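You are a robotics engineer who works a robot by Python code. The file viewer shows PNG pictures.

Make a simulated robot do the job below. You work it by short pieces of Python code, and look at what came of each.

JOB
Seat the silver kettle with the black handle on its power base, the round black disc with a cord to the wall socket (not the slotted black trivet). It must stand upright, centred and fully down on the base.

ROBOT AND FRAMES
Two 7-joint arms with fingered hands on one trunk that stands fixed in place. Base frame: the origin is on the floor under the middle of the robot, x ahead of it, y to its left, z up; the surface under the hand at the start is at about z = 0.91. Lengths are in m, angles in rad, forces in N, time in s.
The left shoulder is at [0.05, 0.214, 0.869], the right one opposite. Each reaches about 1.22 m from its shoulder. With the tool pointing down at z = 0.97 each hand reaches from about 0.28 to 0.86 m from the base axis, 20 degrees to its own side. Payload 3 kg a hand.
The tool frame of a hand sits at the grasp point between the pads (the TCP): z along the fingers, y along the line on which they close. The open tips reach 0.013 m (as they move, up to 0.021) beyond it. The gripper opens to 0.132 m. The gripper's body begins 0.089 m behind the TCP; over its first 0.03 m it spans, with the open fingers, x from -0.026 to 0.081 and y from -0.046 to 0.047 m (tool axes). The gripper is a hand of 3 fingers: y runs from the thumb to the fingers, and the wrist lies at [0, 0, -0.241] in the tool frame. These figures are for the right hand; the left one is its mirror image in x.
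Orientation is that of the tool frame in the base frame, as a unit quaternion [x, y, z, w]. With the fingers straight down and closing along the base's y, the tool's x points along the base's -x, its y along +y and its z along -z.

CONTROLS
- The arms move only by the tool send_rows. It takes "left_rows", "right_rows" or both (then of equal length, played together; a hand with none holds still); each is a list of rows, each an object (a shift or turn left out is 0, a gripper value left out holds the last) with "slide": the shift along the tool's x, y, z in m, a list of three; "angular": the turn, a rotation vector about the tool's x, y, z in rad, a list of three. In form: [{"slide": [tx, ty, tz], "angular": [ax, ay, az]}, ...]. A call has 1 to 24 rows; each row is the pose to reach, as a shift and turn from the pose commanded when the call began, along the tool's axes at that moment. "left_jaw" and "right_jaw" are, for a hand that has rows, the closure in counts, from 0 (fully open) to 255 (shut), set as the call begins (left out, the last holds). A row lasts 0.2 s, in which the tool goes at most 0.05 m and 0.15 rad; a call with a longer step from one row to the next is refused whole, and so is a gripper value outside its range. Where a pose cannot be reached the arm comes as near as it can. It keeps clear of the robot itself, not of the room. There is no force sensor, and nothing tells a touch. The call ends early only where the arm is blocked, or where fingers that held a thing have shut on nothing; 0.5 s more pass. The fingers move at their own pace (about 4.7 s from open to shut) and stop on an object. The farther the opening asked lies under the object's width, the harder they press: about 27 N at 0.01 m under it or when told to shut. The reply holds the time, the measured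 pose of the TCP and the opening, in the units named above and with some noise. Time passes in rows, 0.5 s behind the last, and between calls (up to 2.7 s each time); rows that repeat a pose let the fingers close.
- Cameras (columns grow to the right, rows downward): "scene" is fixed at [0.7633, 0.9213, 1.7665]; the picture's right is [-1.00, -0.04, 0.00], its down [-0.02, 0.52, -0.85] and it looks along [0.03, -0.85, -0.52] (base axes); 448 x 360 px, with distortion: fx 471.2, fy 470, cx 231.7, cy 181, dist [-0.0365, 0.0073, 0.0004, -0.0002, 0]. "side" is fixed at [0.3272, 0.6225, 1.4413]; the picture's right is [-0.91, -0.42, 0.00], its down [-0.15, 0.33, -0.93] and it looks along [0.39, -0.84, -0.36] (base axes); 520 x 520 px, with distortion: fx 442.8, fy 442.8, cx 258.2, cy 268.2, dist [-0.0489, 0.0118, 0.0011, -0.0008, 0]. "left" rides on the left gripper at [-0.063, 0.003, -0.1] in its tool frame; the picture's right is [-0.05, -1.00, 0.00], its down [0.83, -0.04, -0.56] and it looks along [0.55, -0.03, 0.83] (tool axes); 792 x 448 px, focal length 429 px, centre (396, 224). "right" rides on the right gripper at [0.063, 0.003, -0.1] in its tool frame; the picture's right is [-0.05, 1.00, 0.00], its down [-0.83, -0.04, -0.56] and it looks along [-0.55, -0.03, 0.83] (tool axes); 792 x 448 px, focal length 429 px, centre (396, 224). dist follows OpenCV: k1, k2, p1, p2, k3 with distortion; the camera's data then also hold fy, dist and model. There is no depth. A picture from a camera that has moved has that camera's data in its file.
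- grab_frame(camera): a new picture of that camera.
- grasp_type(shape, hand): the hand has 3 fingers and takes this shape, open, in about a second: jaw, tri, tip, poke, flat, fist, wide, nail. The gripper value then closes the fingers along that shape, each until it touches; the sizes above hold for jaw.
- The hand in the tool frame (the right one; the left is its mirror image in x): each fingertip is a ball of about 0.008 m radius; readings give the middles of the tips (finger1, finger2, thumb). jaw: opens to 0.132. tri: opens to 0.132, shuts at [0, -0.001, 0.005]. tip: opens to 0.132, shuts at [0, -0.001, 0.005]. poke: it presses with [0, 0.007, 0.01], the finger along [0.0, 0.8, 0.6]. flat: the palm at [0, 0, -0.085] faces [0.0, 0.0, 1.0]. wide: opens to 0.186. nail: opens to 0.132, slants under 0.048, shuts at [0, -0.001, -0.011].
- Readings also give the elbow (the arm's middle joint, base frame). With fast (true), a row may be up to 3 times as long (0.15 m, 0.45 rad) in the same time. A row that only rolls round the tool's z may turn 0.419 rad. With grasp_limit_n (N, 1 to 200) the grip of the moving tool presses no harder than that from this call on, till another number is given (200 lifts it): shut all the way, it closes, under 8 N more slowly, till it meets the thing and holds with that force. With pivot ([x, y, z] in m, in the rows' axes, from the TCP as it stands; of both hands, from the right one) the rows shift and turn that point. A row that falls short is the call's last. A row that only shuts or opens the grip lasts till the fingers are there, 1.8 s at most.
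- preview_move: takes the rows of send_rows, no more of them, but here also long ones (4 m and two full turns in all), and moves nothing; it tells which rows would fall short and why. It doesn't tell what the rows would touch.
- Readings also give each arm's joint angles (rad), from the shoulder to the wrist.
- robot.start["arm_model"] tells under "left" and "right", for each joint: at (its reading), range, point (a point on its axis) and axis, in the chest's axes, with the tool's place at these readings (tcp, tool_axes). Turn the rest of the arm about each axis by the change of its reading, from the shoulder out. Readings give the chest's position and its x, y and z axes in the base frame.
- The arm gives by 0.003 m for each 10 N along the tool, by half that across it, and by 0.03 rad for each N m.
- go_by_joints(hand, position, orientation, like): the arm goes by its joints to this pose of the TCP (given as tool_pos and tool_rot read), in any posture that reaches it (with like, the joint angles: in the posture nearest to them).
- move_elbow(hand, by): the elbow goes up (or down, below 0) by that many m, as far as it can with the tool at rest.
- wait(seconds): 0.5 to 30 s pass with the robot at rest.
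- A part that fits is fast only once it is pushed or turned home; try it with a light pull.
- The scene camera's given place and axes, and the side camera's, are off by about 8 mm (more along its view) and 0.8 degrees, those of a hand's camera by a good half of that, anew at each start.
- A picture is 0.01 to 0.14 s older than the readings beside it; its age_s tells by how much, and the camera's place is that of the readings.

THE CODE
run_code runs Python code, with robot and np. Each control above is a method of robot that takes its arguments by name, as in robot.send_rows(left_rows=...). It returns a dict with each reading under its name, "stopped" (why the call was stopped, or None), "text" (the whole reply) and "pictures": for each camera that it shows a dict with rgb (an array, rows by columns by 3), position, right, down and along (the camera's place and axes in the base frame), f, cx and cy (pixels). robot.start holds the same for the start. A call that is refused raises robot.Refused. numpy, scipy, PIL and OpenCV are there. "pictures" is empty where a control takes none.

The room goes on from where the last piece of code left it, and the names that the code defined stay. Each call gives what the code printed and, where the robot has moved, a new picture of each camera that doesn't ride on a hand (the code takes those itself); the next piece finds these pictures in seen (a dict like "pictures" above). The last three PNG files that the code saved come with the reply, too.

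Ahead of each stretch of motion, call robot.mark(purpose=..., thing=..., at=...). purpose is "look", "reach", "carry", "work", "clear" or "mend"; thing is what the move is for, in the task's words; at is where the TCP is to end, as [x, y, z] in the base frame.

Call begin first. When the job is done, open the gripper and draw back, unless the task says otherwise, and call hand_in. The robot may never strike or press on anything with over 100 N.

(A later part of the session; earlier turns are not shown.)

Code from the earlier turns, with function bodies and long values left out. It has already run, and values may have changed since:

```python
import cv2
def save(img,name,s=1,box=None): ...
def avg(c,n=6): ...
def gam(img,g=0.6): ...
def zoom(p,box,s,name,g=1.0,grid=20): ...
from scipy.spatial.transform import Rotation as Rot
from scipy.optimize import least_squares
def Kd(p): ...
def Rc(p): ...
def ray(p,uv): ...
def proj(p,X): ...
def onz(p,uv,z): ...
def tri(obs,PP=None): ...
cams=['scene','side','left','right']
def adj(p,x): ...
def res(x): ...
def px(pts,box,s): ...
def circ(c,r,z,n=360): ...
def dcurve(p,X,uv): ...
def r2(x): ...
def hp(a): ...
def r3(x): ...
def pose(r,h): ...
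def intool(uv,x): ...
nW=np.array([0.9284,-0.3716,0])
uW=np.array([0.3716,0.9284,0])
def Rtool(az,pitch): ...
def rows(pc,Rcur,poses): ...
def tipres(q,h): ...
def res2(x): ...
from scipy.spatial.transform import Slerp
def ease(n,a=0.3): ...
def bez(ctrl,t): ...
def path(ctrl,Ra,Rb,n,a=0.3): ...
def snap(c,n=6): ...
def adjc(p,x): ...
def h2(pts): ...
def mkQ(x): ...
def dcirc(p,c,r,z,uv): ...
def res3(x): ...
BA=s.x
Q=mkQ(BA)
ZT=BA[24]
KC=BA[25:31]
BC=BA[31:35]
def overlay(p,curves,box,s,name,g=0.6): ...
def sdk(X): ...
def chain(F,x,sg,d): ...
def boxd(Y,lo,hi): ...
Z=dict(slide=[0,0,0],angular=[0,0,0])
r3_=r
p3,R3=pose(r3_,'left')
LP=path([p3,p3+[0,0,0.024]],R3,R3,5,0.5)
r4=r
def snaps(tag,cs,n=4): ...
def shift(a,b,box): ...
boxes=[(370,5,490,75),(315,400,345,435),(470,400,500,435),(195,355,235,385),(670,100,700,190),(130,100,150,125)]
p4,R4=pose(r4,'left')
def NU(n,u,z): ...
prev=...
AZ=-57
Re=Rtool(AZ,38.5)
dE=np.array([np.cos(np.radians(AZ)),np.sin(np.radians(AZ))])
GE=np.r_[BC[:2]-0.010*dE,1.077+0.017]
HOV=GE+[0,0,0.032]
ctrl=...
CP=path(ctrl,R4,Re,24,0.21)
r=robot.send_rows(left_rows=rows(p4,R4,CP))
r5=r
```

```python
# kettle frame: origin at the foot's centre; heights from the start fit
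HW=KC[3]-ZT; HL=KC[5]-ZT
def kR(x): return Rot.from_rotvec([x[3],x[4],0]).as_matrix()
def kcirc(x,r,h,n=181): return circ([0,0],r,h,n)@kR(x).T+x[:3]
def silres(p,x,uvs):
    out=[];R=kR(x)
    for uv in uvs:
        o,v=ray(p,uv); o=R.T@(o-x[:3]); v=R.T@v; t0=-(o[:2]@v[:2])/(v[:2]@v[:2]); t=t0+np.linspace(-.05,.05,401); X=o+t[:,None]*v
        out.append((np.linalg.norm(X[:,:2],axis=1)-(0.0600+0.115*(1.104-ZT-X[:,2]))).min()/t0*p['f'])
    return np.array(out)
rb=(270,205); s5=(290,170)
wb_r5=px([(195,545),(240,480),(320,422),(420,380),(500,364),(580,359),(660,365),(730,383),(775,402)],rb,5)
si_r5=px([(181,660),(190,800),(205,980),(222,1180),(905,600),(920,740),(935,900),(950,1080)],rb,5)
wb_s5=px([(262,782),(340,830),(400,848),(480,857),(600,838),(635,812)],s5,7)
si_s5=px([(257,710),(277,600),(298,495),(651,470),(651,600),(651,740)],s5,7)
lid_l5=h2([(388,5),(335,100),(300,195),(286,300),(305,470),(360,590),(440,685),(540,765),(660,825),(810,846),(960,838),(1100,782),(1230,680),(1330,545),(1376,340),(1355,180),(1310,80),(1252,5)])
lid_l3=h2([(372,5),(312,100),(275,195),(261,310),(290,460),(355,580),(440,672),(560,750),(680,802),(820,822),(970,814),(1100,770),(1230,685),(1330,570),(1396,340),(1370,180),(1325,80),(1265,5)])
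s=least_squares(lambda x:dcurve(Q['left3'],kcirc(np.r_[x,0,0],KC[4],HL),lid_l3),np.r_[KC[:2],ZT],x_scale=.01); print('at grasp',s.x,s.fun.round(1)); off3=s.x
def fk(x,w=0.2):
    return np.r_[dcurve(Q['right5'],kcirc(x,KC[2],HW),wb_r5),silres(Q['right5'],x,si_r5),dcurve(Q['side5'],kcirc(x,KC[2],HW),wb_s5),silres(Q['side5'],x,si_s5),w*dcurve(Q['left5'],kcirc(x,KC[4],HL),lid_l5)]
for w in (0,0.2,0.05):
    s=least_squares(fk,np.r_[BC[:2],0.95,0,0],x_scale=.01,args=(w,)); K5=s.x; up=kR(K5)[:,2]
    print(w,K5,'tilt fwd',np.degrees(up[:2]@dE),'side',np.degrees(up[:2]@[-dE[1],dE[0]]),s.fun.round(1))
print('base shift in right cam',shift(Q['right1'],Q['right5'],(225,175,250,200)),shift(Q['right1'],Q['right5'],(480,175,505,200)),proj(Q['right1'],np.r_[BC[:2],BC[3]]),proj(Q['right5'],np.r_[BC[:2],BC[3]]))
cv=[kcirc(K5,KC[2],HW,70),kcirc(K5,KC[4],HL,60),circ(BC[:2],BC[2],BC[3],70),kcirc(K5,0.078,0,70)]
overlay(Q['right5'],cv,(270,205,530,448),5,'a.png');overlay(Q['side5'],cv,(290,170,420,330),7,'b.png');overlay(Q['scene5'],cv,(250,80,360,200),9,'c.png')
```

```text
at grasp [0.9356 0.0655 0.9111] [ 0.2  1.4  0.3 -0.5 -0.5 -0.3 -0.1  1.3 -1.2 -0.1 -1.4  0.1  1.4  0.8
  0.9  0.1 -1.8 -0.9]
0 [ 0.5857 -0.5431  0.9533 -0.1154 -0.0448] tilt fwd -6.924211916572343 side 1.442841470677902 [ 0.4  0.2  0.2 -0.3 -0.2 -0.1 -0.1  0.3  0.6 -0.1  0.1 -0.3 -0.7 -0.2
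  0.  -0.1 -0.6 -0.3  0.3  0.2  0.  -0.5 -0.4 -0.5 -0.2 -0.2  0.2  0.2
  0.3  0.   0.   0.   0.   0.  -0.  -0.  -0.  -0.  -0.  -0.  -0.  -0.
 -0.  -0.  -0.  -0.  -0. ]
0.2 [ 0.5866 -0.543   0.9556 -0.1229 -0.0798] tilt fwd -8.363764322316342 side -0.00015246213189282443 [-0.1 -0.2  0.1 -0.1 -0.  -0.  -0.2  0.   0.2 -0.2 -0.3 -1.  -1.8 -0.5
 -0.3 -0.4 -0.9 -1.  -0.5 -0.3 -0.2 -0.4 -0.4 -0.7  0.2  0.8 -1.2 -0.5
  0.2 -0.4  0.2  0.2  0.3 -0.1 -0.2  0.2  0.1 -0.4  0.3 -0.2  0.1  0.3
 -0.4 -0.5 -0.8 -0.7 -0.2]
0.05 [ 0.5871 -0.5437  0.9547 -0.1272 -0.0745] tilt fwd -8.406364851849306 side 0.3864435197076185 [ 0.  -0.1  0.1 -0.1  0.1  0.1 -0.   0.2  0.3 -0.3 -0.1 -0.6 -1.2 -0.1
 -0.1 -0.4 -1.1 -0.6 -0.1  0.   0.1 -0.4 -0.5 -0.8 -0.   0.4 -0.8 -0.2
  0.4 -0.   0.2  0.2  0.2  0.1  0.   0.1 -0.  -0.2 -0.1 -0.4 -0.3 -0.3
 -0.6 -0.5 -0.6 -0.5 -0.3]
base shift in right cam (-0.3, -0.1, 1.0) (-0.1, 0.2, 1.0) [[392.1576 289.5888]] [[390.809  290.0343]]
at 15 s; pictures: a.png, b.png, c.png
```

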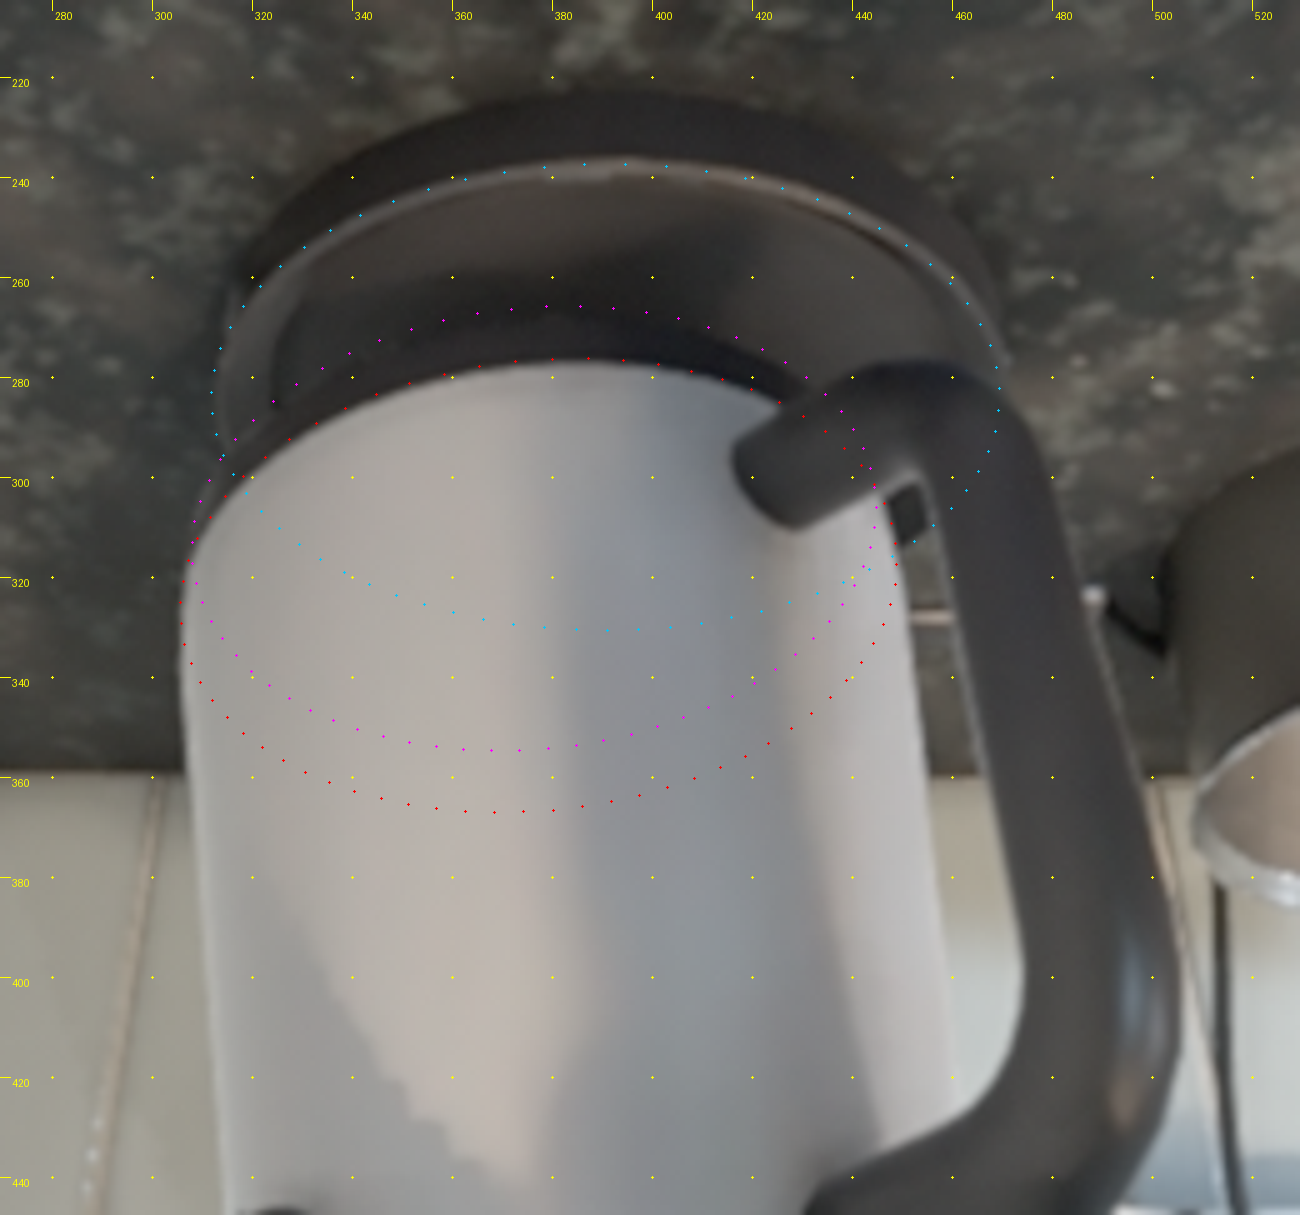

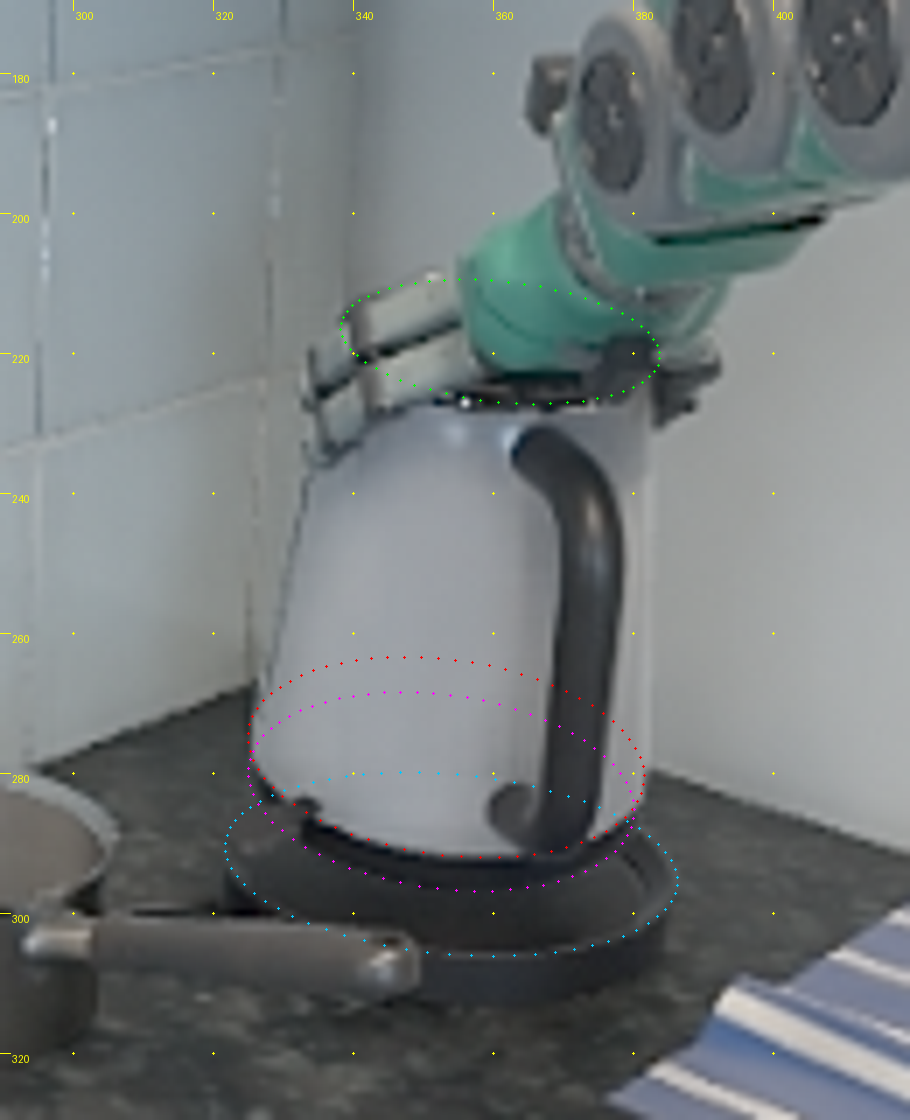

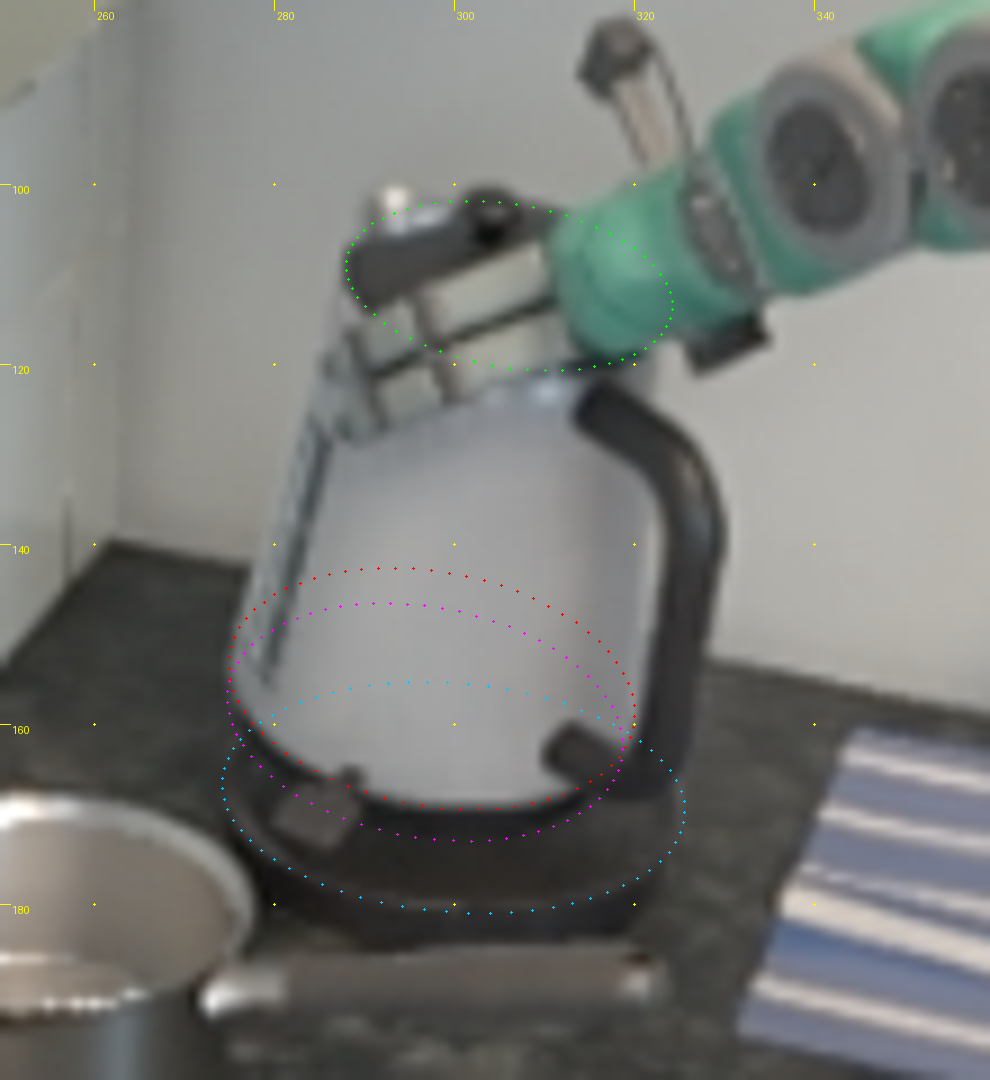

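```python
def fixright(tag):
    q=dict(Q['right1']); q['rgb']=Q['right'+tag]['rgb']; Q['right'+tag]=q
fixright('5')
s=least_squares(fk,K5,x_scale=.01,args=(0.05,)); K5=s.x; print(K5)
p5,R5=pose(r5,'left')
Rk=kR(K5); side=np.array([-dE[1],dE[0],0])
tgt=np.r_[BC[:2],0.938]
p6=tgt+Rk.T@(p5-K5[:3]); R6=Rot.from_rotvec(side*np.radians(1.0)).as_matrix()@Rk.T@R5
print(p5,p6)
robot.mark(purpose='carry',thing='silver kettle',at=(p6-[0,0,0.013]).tolist())
r=robot.send_rows(left_rows=rows(p5,R5,path([p5,p6],R5,R6,4,0.4))); print(r['text']); r6=r
snaps('6',cams); fixright('6')
zoom(Q['left6'],(0,0,792,448),2,'a.png',0.6)
zoom(Q['side6'],(290,170,420,330),7,'b.png',0.6,10)
zoom(Q['right6'],(270,205,530,448),5,'c.png',0.6,20)
```

```text
[ 0.5875 -0.5457  0.9548 -0.1345 -0.078 ]
[ 0.5721 -0.5167  1.1228] [ 0.5744 -0.5169  1.1091]
clock: 16.4
left_tool_pos: [0.5771, -0.5172, 1.1095]
left_tool_rot: [0.446, 0.821, -0.163, 0.317]
left_opening: 0.1153
left_shape: wide
left_fingertips: [[-0.0122, 0.0634, 0.005], [0.0119, 0.0662, 0.0051], [0.0005, -0.0665, 0.0055]]
left_joint angles: [-0.562, 0.332, -0.23, 0.058, 0.215, 0.375, 1.606]
left_elbow: [0.3415, -0.1472, 1.2921]
right_tool_pos: [0.2708, -0.41, 1.1295]
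right_tool_rot: [0.155, 0.982, -0.017, 0.103]
right_opening: 0.132
right_shape: jaw
right_fingertips: [[0.0122, 0.0738, 0.0051], [-0.0126, 0.0741, 0.0052], [-0.0001, -0.0755, 0.0043]]
right_joint angles: [0.668, -0.143, 0.192, 0.515, -0.311, 0.445, -1.754]
right_elbow: [-0.0023, -0.2766, 1.4657]
left joints allow a turn about the tool's z of: [4.712, -1.396]
chest position: [0.0012, -0.0002, 0.955]
chest axes: [[1.0, 0.0, -0.0001], [0.0, 1.0, 0.0001], [0.0001, -0.0001, 1.0]]
at 16 s; pictures: scene, side, a.png, b.png, c.png
```

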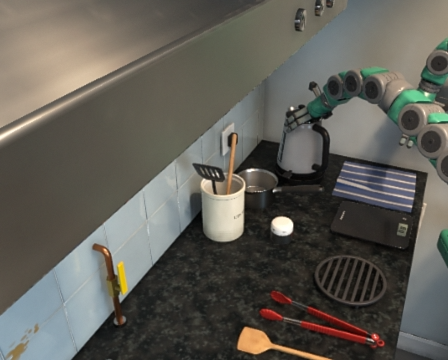

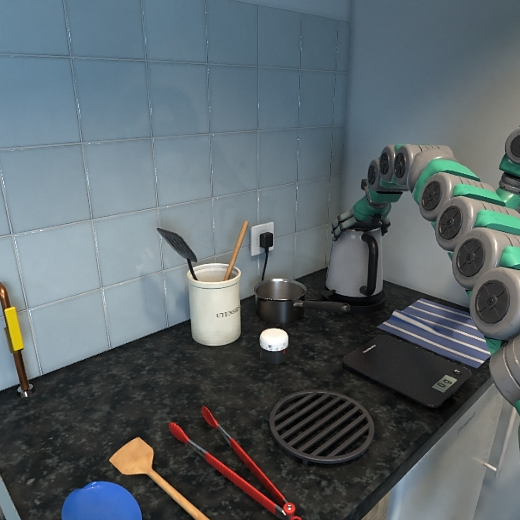

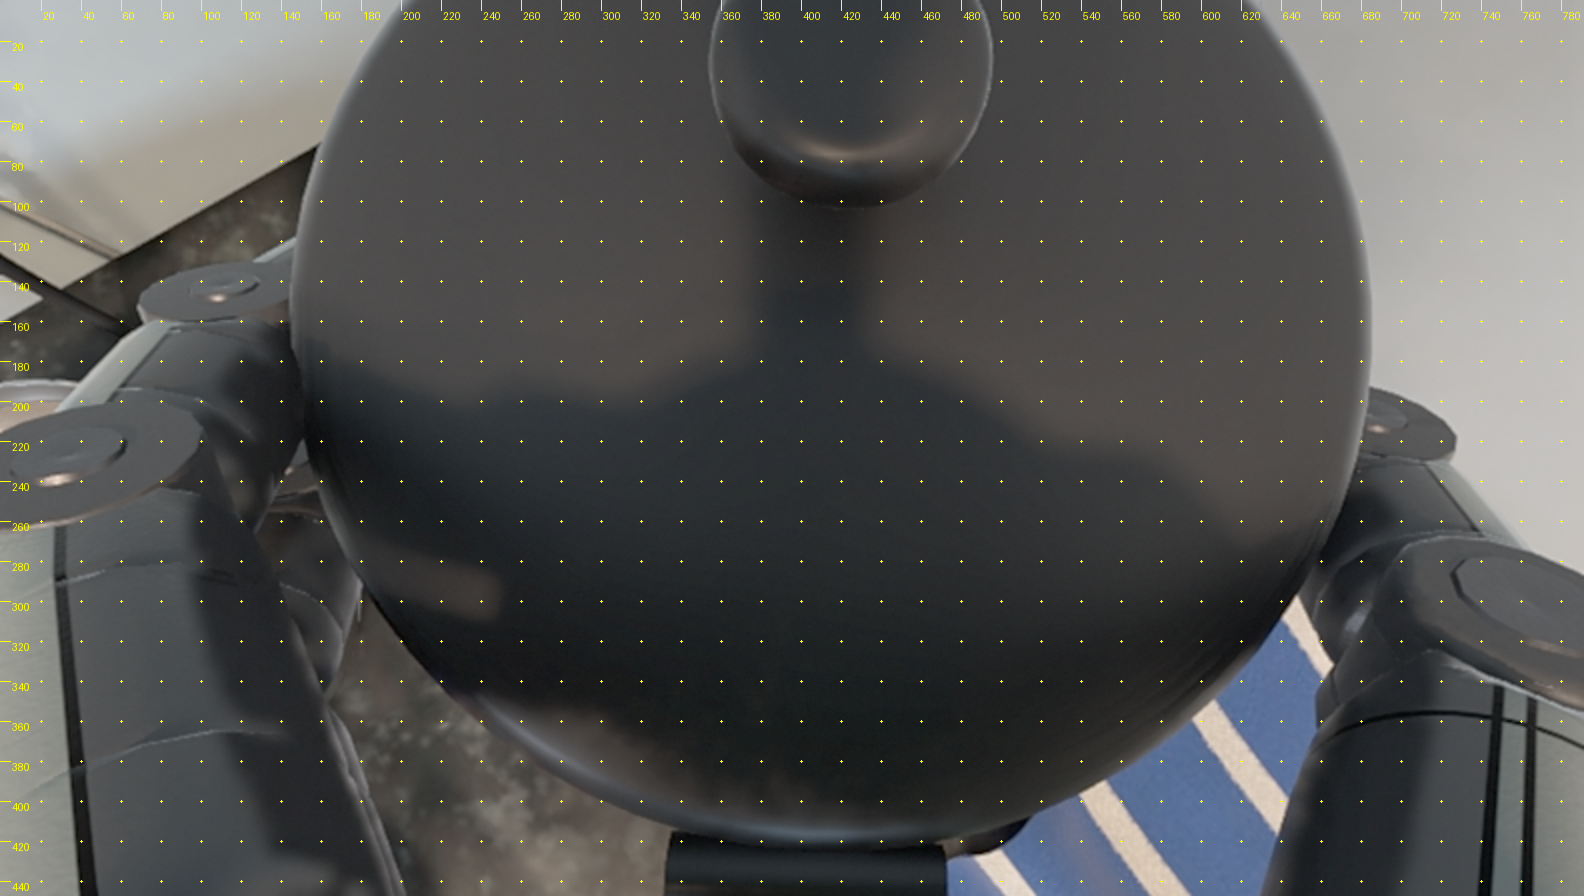

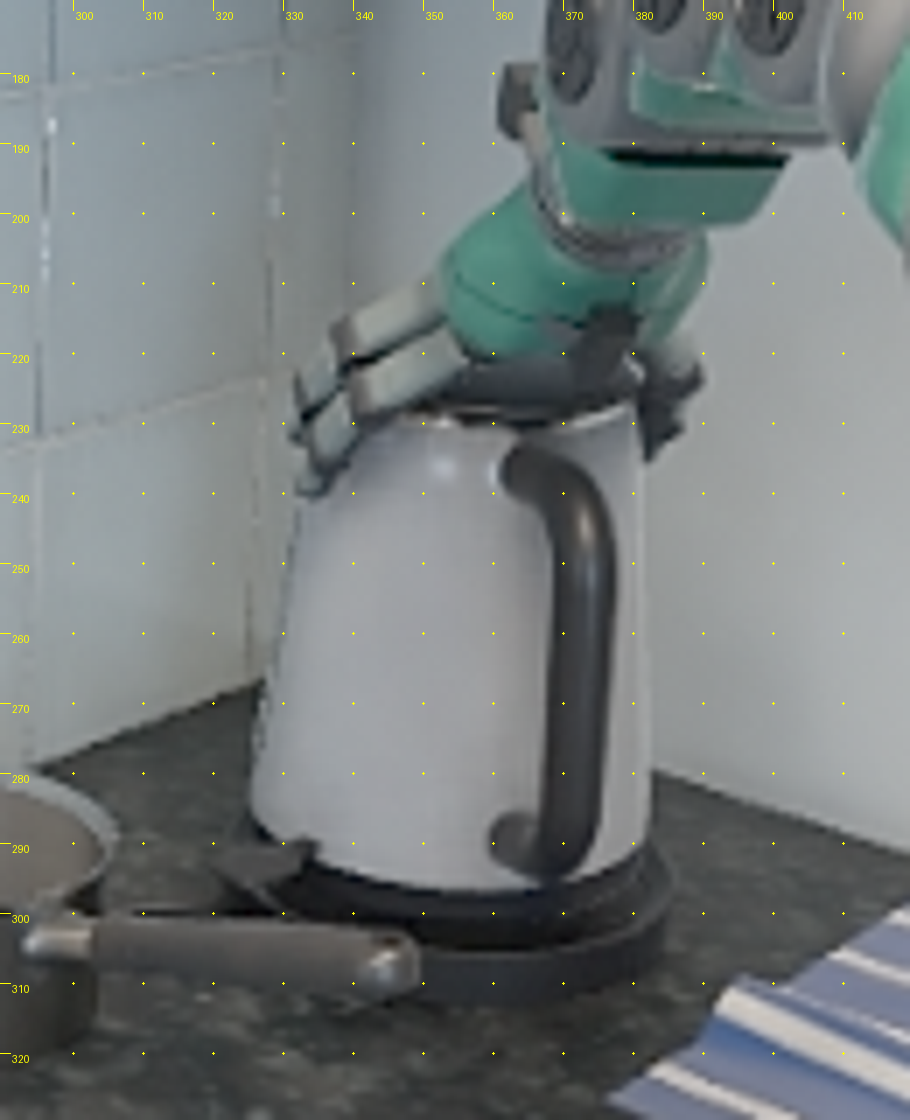

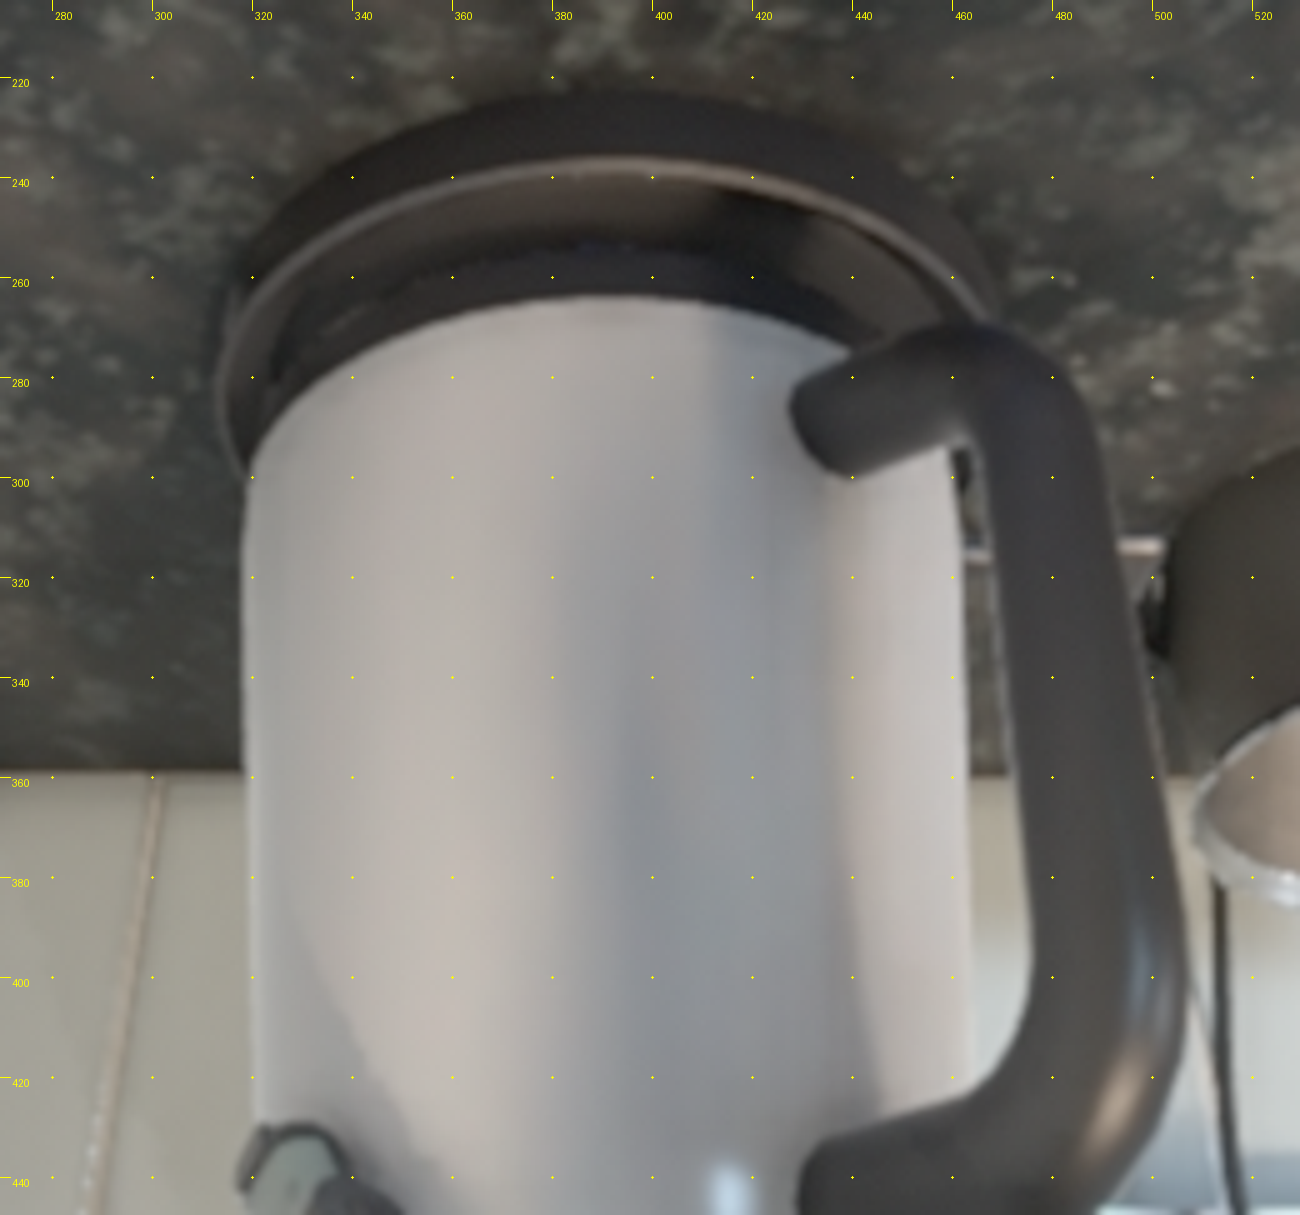

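```python
wb_r6=px([(252,465),(290,410),(350,360),(440,318),(530,299),(610,294),(700,300),(780,318),(840,346)],rb,5)
si_r6=px([(241,580),(243,750),(248,950),(252,1110),(957,520),(966,720),(970,900),(972,1070)],rb,5)
wb_s6=px([(258,825),(340,868),(400,884),(480,891),(600,872),(640,845)],s5,7)
si_s6=px([(252,785),(275,650),(295,520),(643,480),(647,600),(652,760)],s5,7)
lid_l6=h2([(386,5),(335,100),(303,195),(290,300),(310,470),(365,590),(440,685),(540,765),(660,826),(810,849),(945,843),(1100,778),(1230,675),(1325,540),(1371,340),(1352,180),(1308,80),(1252,5)])
def fk6(x,w=0.2):
    return np.r_[dcurve(Q['right6'],kcirc(x,KC[2],HW),wb_r6),silres(Q['right6'],x,si_r6),dcurve(Q['side6'],kcirc(x,KC[2],HW),wb_s6),silres(Q['side6'],x,si_s6),w*dcurve(Q['left6'],kcirc(x,KC[4],HL),lid_l6)]
for w in (0,0.2,0.05):
    s=least_squares(fk6,np.r_[BC[:2],0.94,0,0],x_scale=.01,args=(w,)); K6=s.x; up=kR(K6)[:,2]
    print(w,K6,K6[:2]-BC[:2],'tilt fwd',np.degrees(up[:2]@dE),'side',np.degrees(up[:2]@[-dE[1],dE[0]]),s.fun.round(1))
cv=[kcirc(K6,KC[2],HW,70),kcirc(K6,KC[4],HL,60),circ(BC[:2],BC[2],BC[3],70),kcirc(K6,0.078,0,70)]
overlay(Q['right6'],cv,(270,205,530,448),5,'a.png');overlay(Q['scene6'],cv,(250,80,360,200),9,'c.png')
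```

```text
0 [ 0.5811 -0.5283  0.9387 -0.0274 -0.0087] [ 0.0045 -0.0052] tilt fwd -1.5874797712856676 side 0.4373688822654132 [ 0.4  0.9  0.4 -0.2 -0.1 -0.  -0.1 -0.2  0.4 -0.1  0.2 -0.  -0.1 -0.5
  0.2 -0.  -0.5 -0.6 -0.1 -0.2 -0.2 -0.2 -0.2 -0.9 -0.6 -0.1 -0.   0.2
  0.5  0.   0.   0.   0.   0.  -0.  -0.  -0.  -0.  -0.  -0.  -0.  -0.
 -0.  -0.  -0.  -0.   0. ]
0.2 [ 0.5825 -0.529   0.9394 -0.0374 -0.0318] [ 0.0059 -0.0059] tilt fwd -2.7876002715839414 side -0.3611081368886464 [ 0.1  0.7  0.4 -0.   0.2  0.2  0.1 -0.1  0.3 -0.2  0.  -0.2 -0.4 -0.3
  0.1 -0.2 -0.8 -0.8 -0.2 -0.3 -0.1 -0.1 -0.4 -1.3 -0.6  0.4 -0.7 -0.1
  0.6 -0.2  0.2  0.2  0.3 -0.   0.   0.1  0.1 -0.3  0.1 -0.4  0.2  0.2
 -0.3 -0.3 -0.4  0.   0.7]
0.05 [ 0.5818 -0.5288  0.9393 -0.0344 -0.023 ] [ 0.0052 -0.0056] tilt fwd -2.3696931125892036 side -0.03351587942045429 [ 0.3  0.8  0.4 -0.1  0.   0.1 -0.  -0.2  0.4 -0.2  0.1 -0.1 -0.3 -0.4
  0.1 -0.2 -0.8 -0.8 -0.2 -0.3 -0.2 -0.1 -0.3 -1.1 -0.6  0.2 -0.5 -0.
  0.5  0.1  0.2  0.2  0.2  0.   0.  -0.  -0.1 -0.2 -0.2 -0.3 -0.2 -0.2
 -0.3 -0.2 -0.2 -0.   0.1]
at 16 s; pictures: a.png, c.png
```

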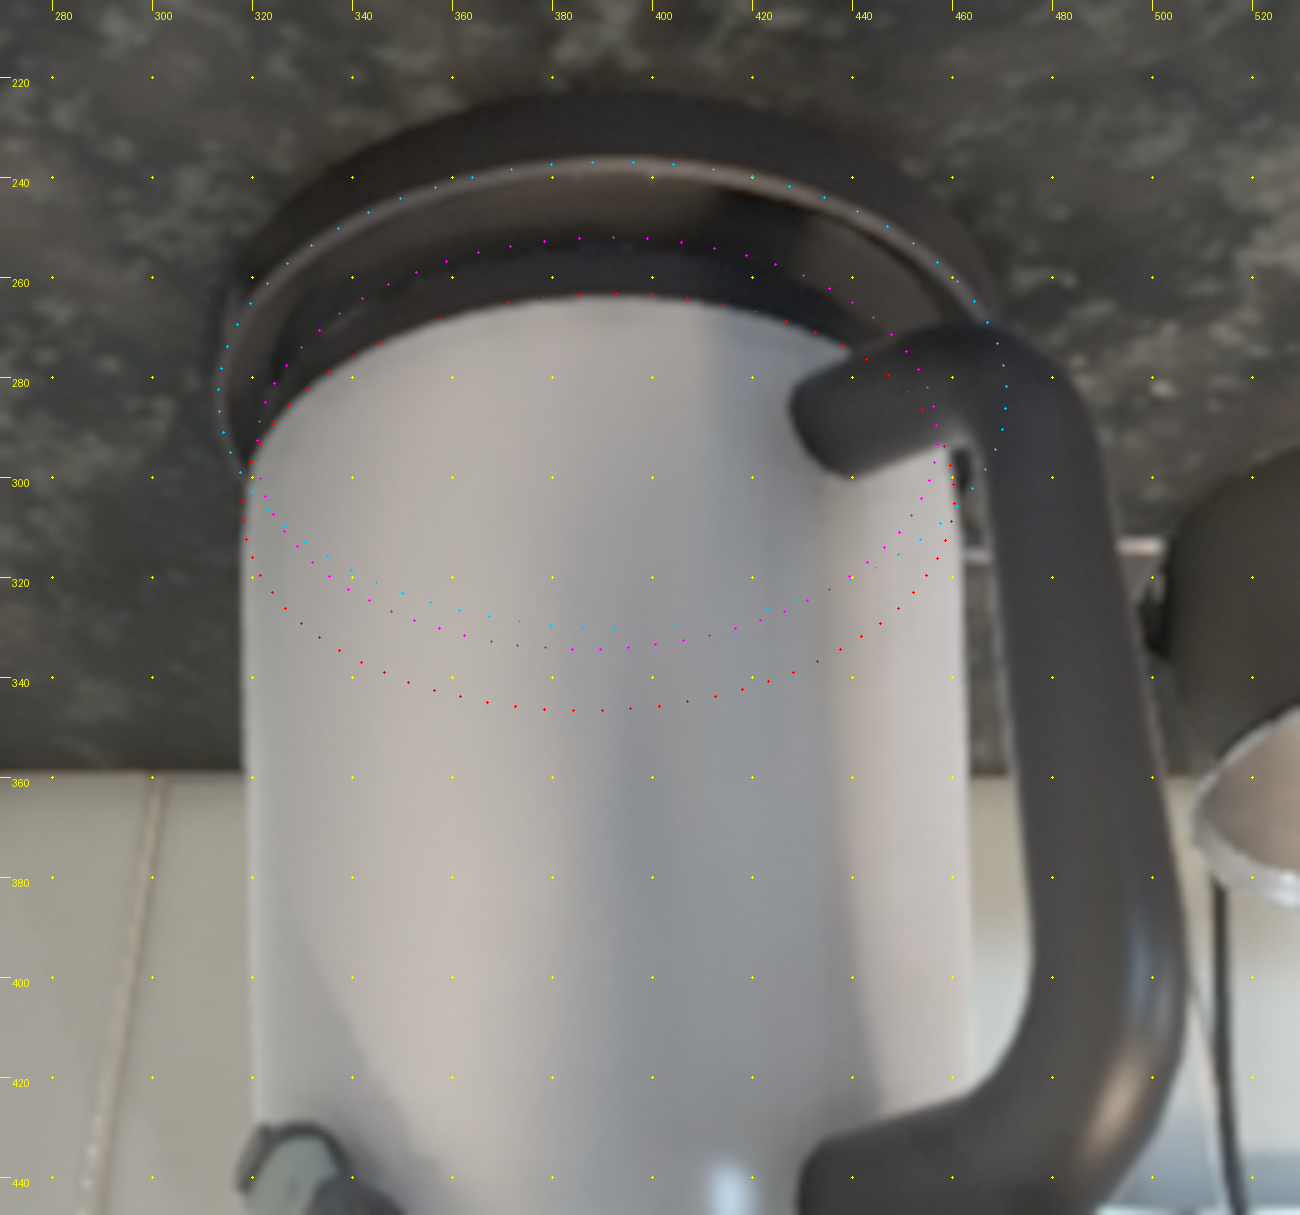

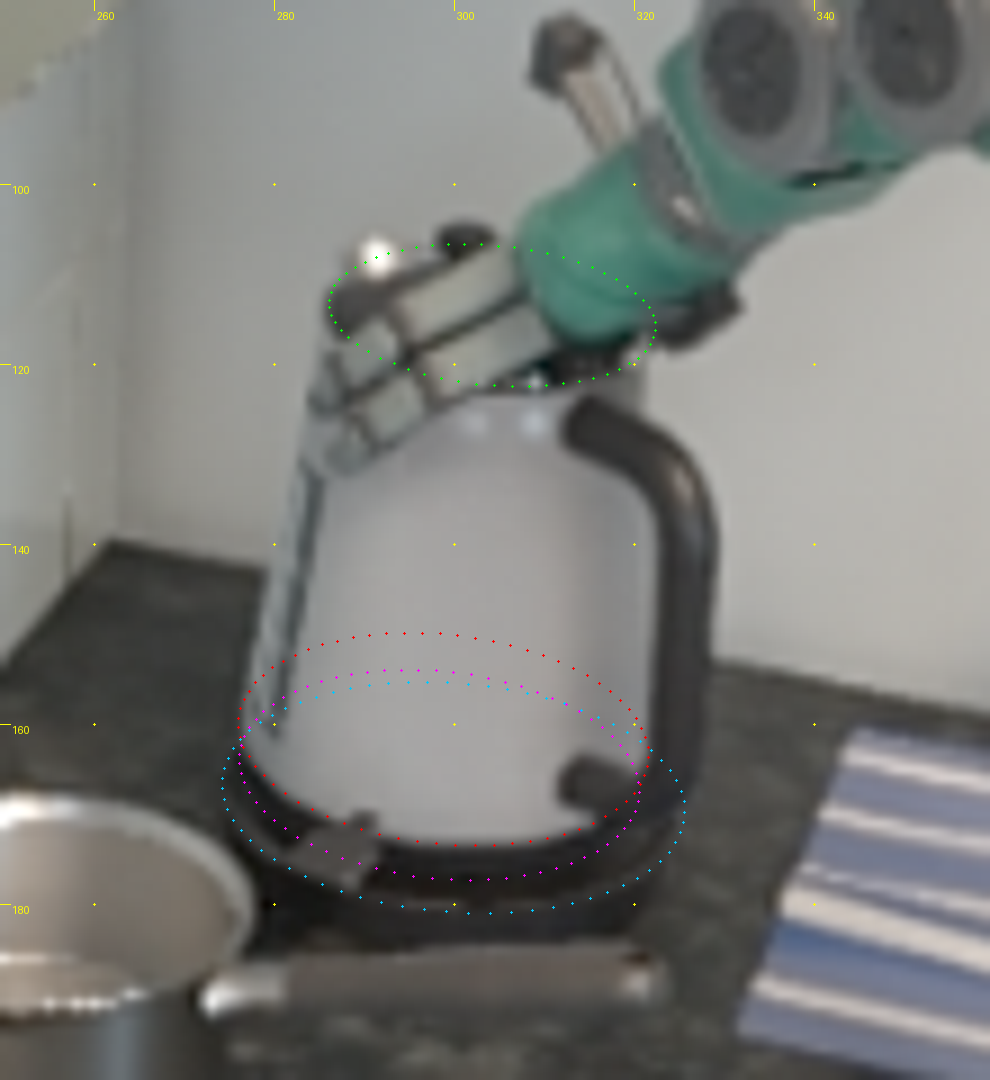

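```python
p6,R6=pose(r6,'left')
K6m=np.array([0.5815,-0.5286,0.939,-0.031,-0.017]); Rk=kR(K6m)
p7=np.r_[BC[:2],0.922]+Rk.T@(p6-K6m[:3]); R7=Rot.from_rotvec(side*np.radians(0.6)).as_matrix()@Rk.T@R6
print(p6,p7)
sl=Slerp([0,1],Rot.from_matrix([R6,R7]))
W=[(np.r_[p6[:2]+(p7-p6)[:2]*a,p6[2]+(p7-p6)[2]*b],sl(a).as_matrix()) for a,b in [(.5,.2),(.9,.55),(1,.85),(1,1)]]
robot.mark(purpose='carry',thing='silver kettle',at=p7.tolist())
r=robot.send_rows(left_rows=rows(p6,R6,W)); print(r['text']); r7=r
snaps('7',cams); fixright('7')
KT=np.r_[BC[:2],0.924,0,0]
cv=[kcirc(KT,KC[2],HW,70),kcirc(KT,KC[4],HL,60),circ(BC[:2],BC[2],BC[3],70),kcirc(KT,0.0600+0.115*(1.104-ZT-.13),0.13,70)]
overlay(Q['right7'],cv,(270,205,530,448),5,'a.png');overlay(Q['side7'],cv,(290,170,420,330),7,'b.png');overlay(Q['left7'],cv[1:2],(0,0,792,448),2,'c.png')
```

```text
[ 0.5771 -0.5172  1.1095] [ 0.5751 -0.517   1.0928]
clock: 17.7
left_tool_pos: [0.5721, -0.5167, 1.0982]
left_tool_rot: [0.451, 0.826, -0.152, 0.302]
left_opening: 0.1147
left_shape: wide
left_fingertips: [[-0.0122, 0.0634, 0.005], [0.0119, 0.0662, 0.0051], [0.0005, -0.0665, 0.0055]]
left_joint angles: [-0.571, 0.342, -0.229, 0.045, 0.188, 0.396, 1.616]
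left_elbow: [0.3383, -0.1527, 1.2848]
right_tool_pos: [0.2707, -0.41, 1.1296]
right_tool_rot: [0.155, 0.982, -0.017, 0.103]
right_opening: 0.132
right_shape: jaw
right_fingertips: [[0.0122, 0.0738, 0.0051], [-0.0126, 0.0741, 0.0052], [-0.0001, -0.0755, 0.0043]]
right_joint angles: [0.668, -0.143, 0.192, 0.515, -0.311, 0.445, -1.754]
right_elbow: [-0.0023, -0.2766, 1.4657]
left joints allow a turn about the tool's z of: [4.712, -1.396]
chest position: [0.0011, -0.0001, 0.955]
chest axes: [[1.0, -0.0001, 0.0], [0.0001, 1.0, 0.0], [0.0, 0.0, 1.0]]
at 18 s; pictures: scene, side, a.png, b.png, c.png
```

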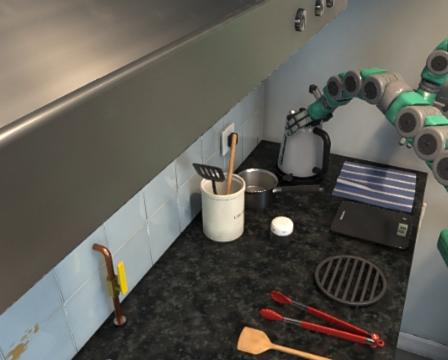

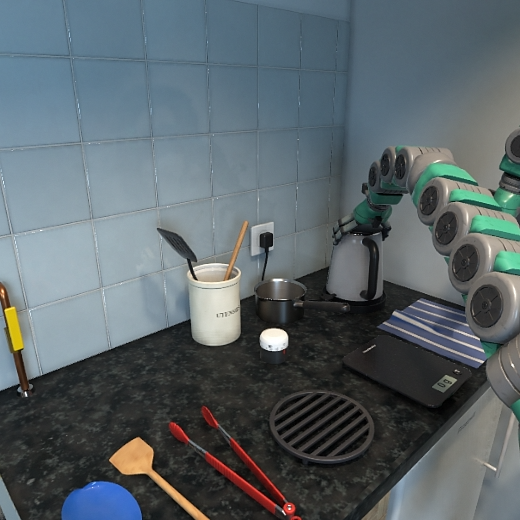

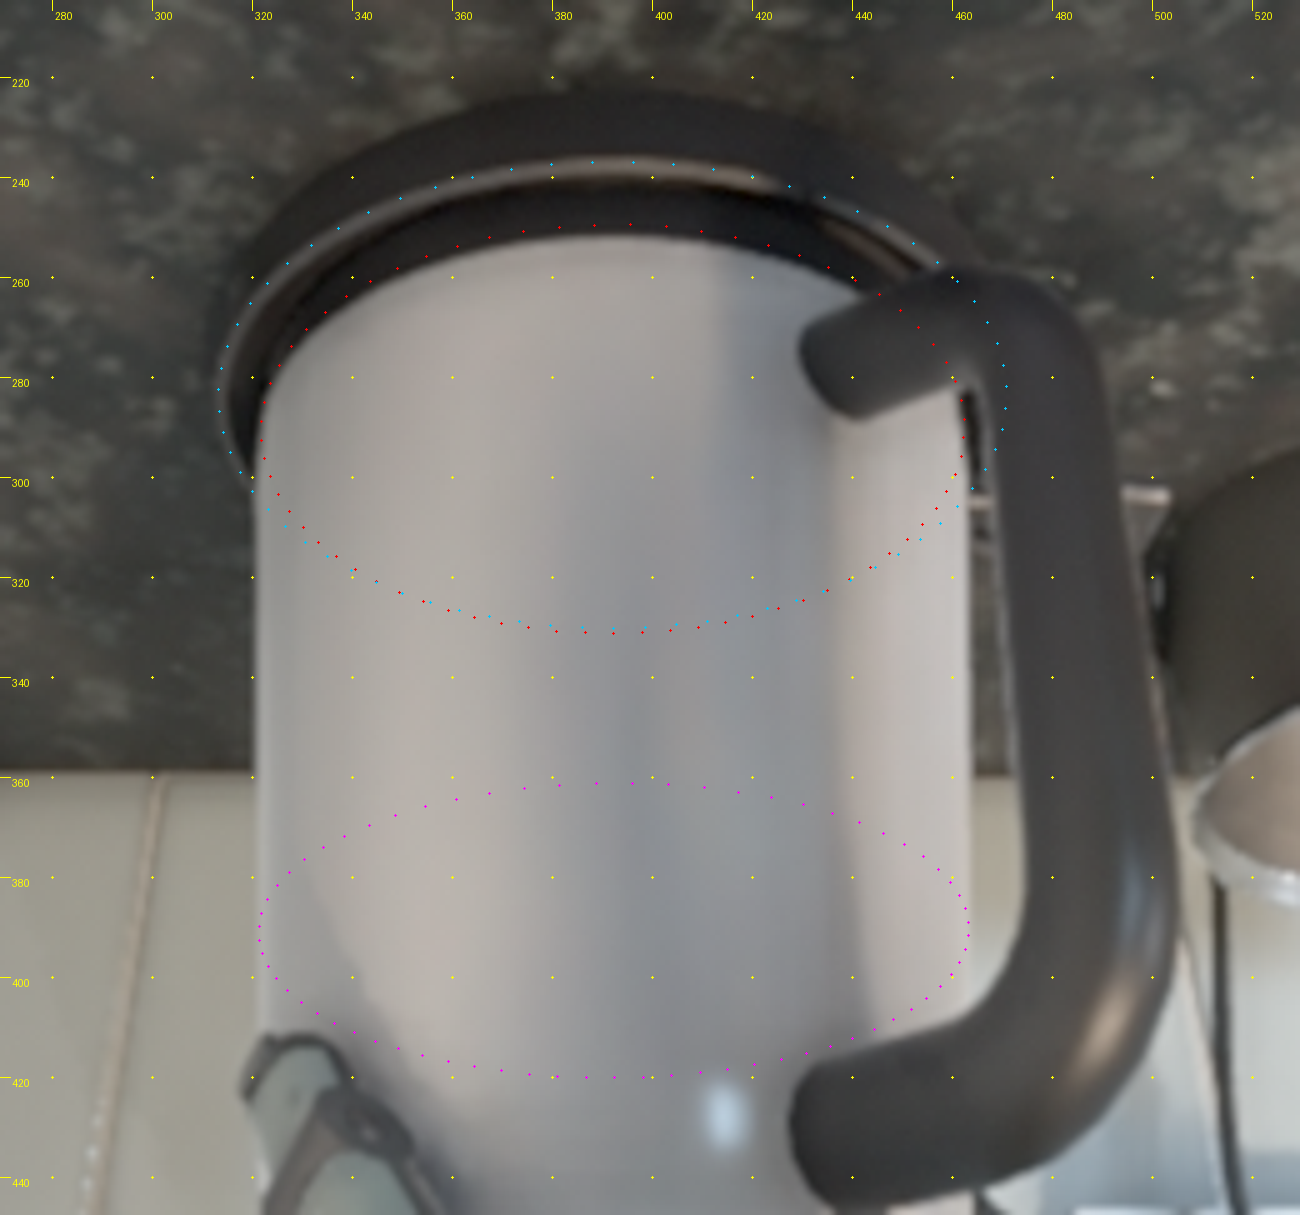

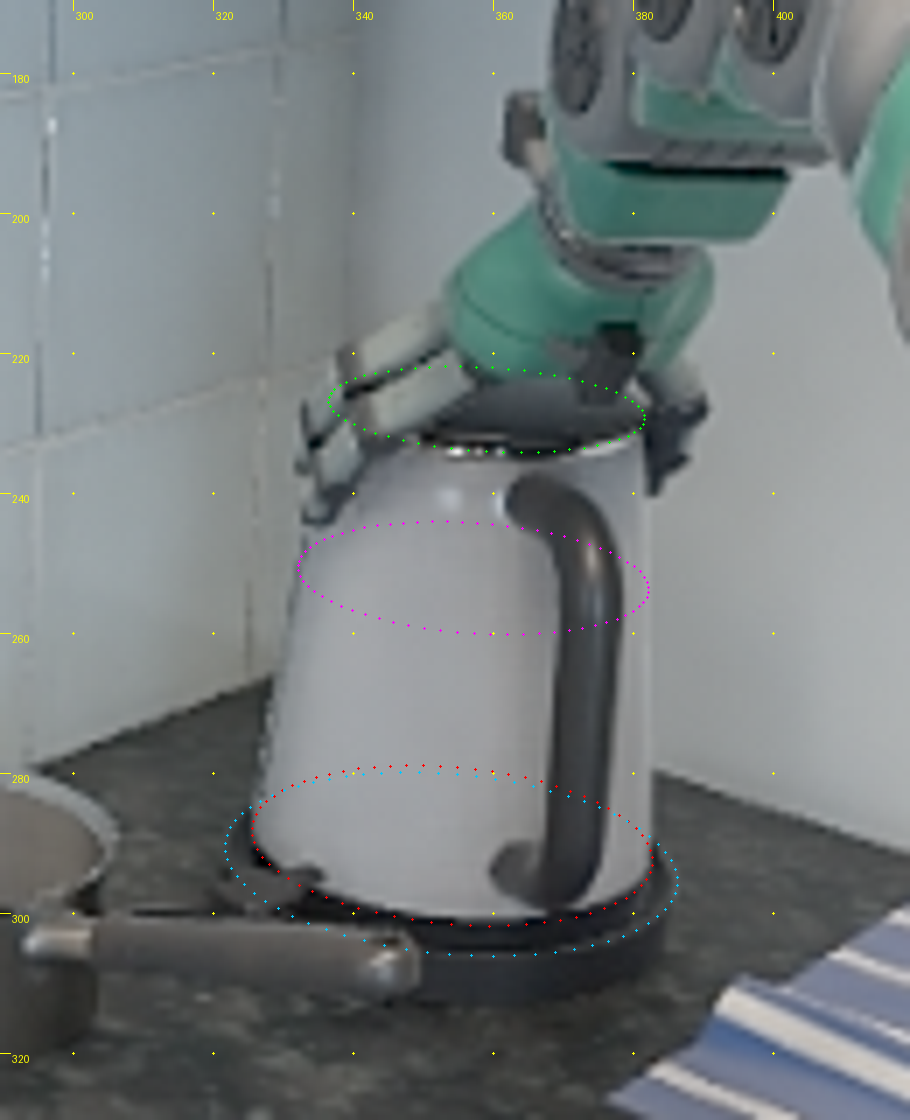

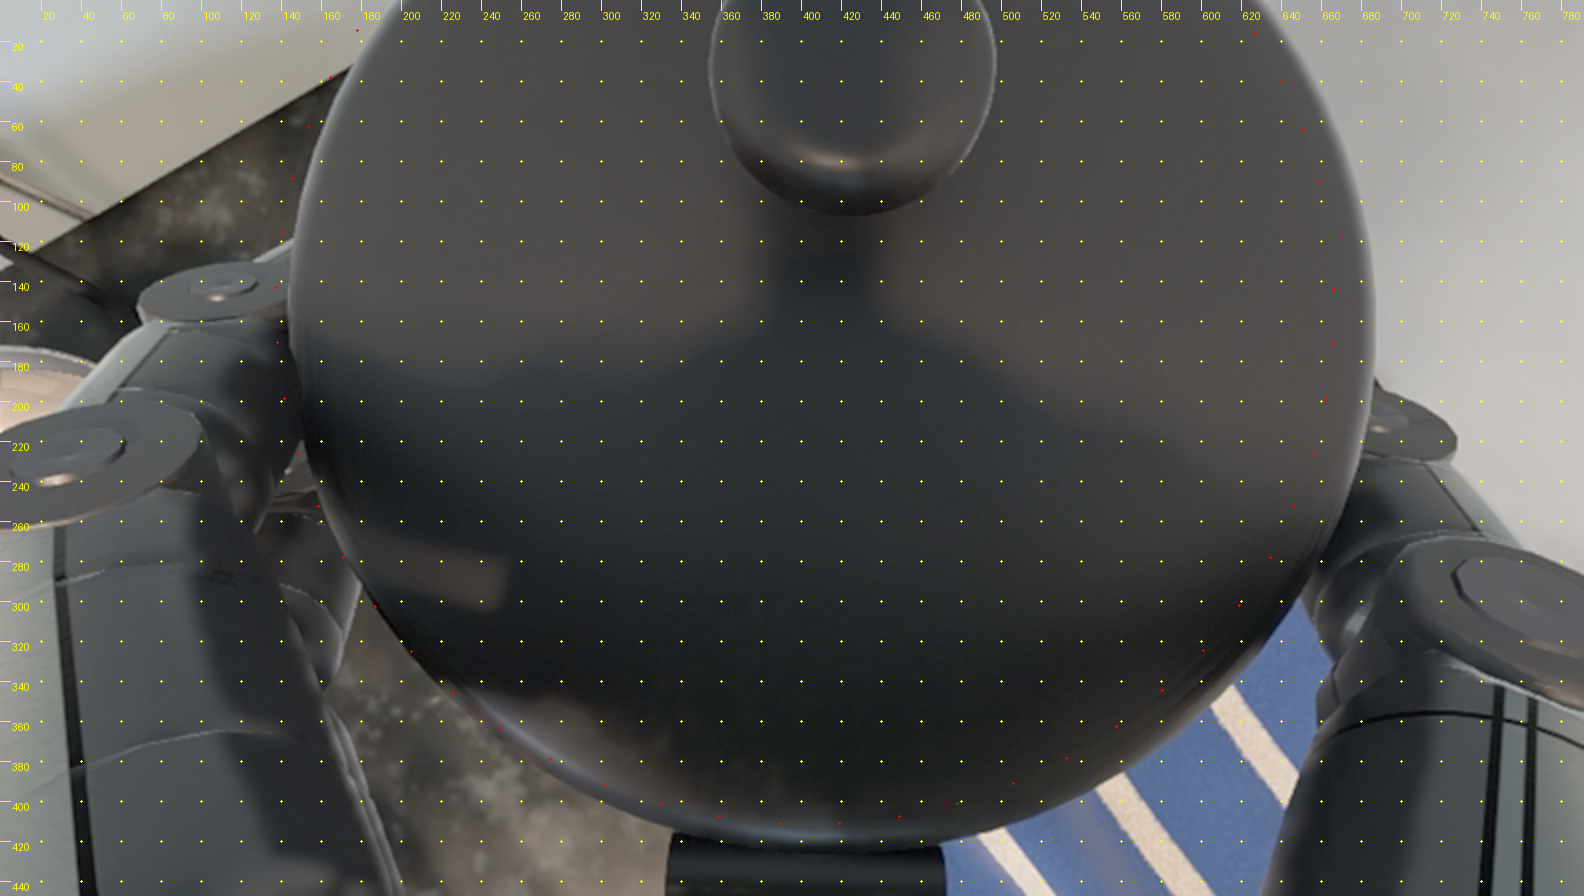

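```python
p7,R7=pose(r7,'left'); OUT=p7-0.16*R7[:,2]+[-0.01,0.05,-0.01]
robot.mark(purpose='clear',thing='silver kettle',at=OUT.tolist())
r=robot.send_rows(left_rows=[Z],left_jaw=28); print(r['text']); r8=r
snaps('8',cams); fixright('8')
overlay(Q['right8'],cv,(270,205,530,448),5,'a.png');overlay(Q['side8'],cv,(290,170,420,330),7,'b.png');overlay(Q['left8'],cv[1:2],(0,0,792,448),2,'c.png')
```

```text
clock: 19.2
left_tool_pos: [0.5741, -0.5172, 1.0931]
left_tool_rot: [0.45, 0.828, -0.152, 0.299]
left_opening: 0.164
left_shape: wide
left_fingertips: [[-0.0117, 0.0898, -0.0051], [0.012, 0.091, -0.0051], [0.0002, -0.0924, -0.0062]]
left_joint angles: [-0.571, 0.344, -0.227, 0.045, 0.19, 0.396, 1.616]
left_elbow: [0.3439, -0.1534, 1.2783]
right_tool_pos: [0.2707, -0.4099, 1.1295]
right_tool_rot: [0.155, 0.982, -0.017, 0.103]
right_opening: 0.132
right_shape: jaw
right_fingertips: [[0.0122, 0.0738, 0.0051], [-0.0126, 0.0741, 0.0052], [-0.0001, -0.0755, 0.0043]]
right_joint angles: [0.668, -0.143, 0.192, 0.515, -0.311, 0.445, -1.754]
right_elbow: [-0.0023, -0.2766, 1.4657]
left joints allow a turn about the tool's z of: [4.712, -1.396]
chest position: [0.0011, -0.0001, 0.955]
chest axes: [[1.0, 0.0, 0.0], [0.0, 1.0, 0.0], [0.0, 0.0, 1.0]]
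at 19 s; pictures: scene, side, a.png, b.png, c.png
```

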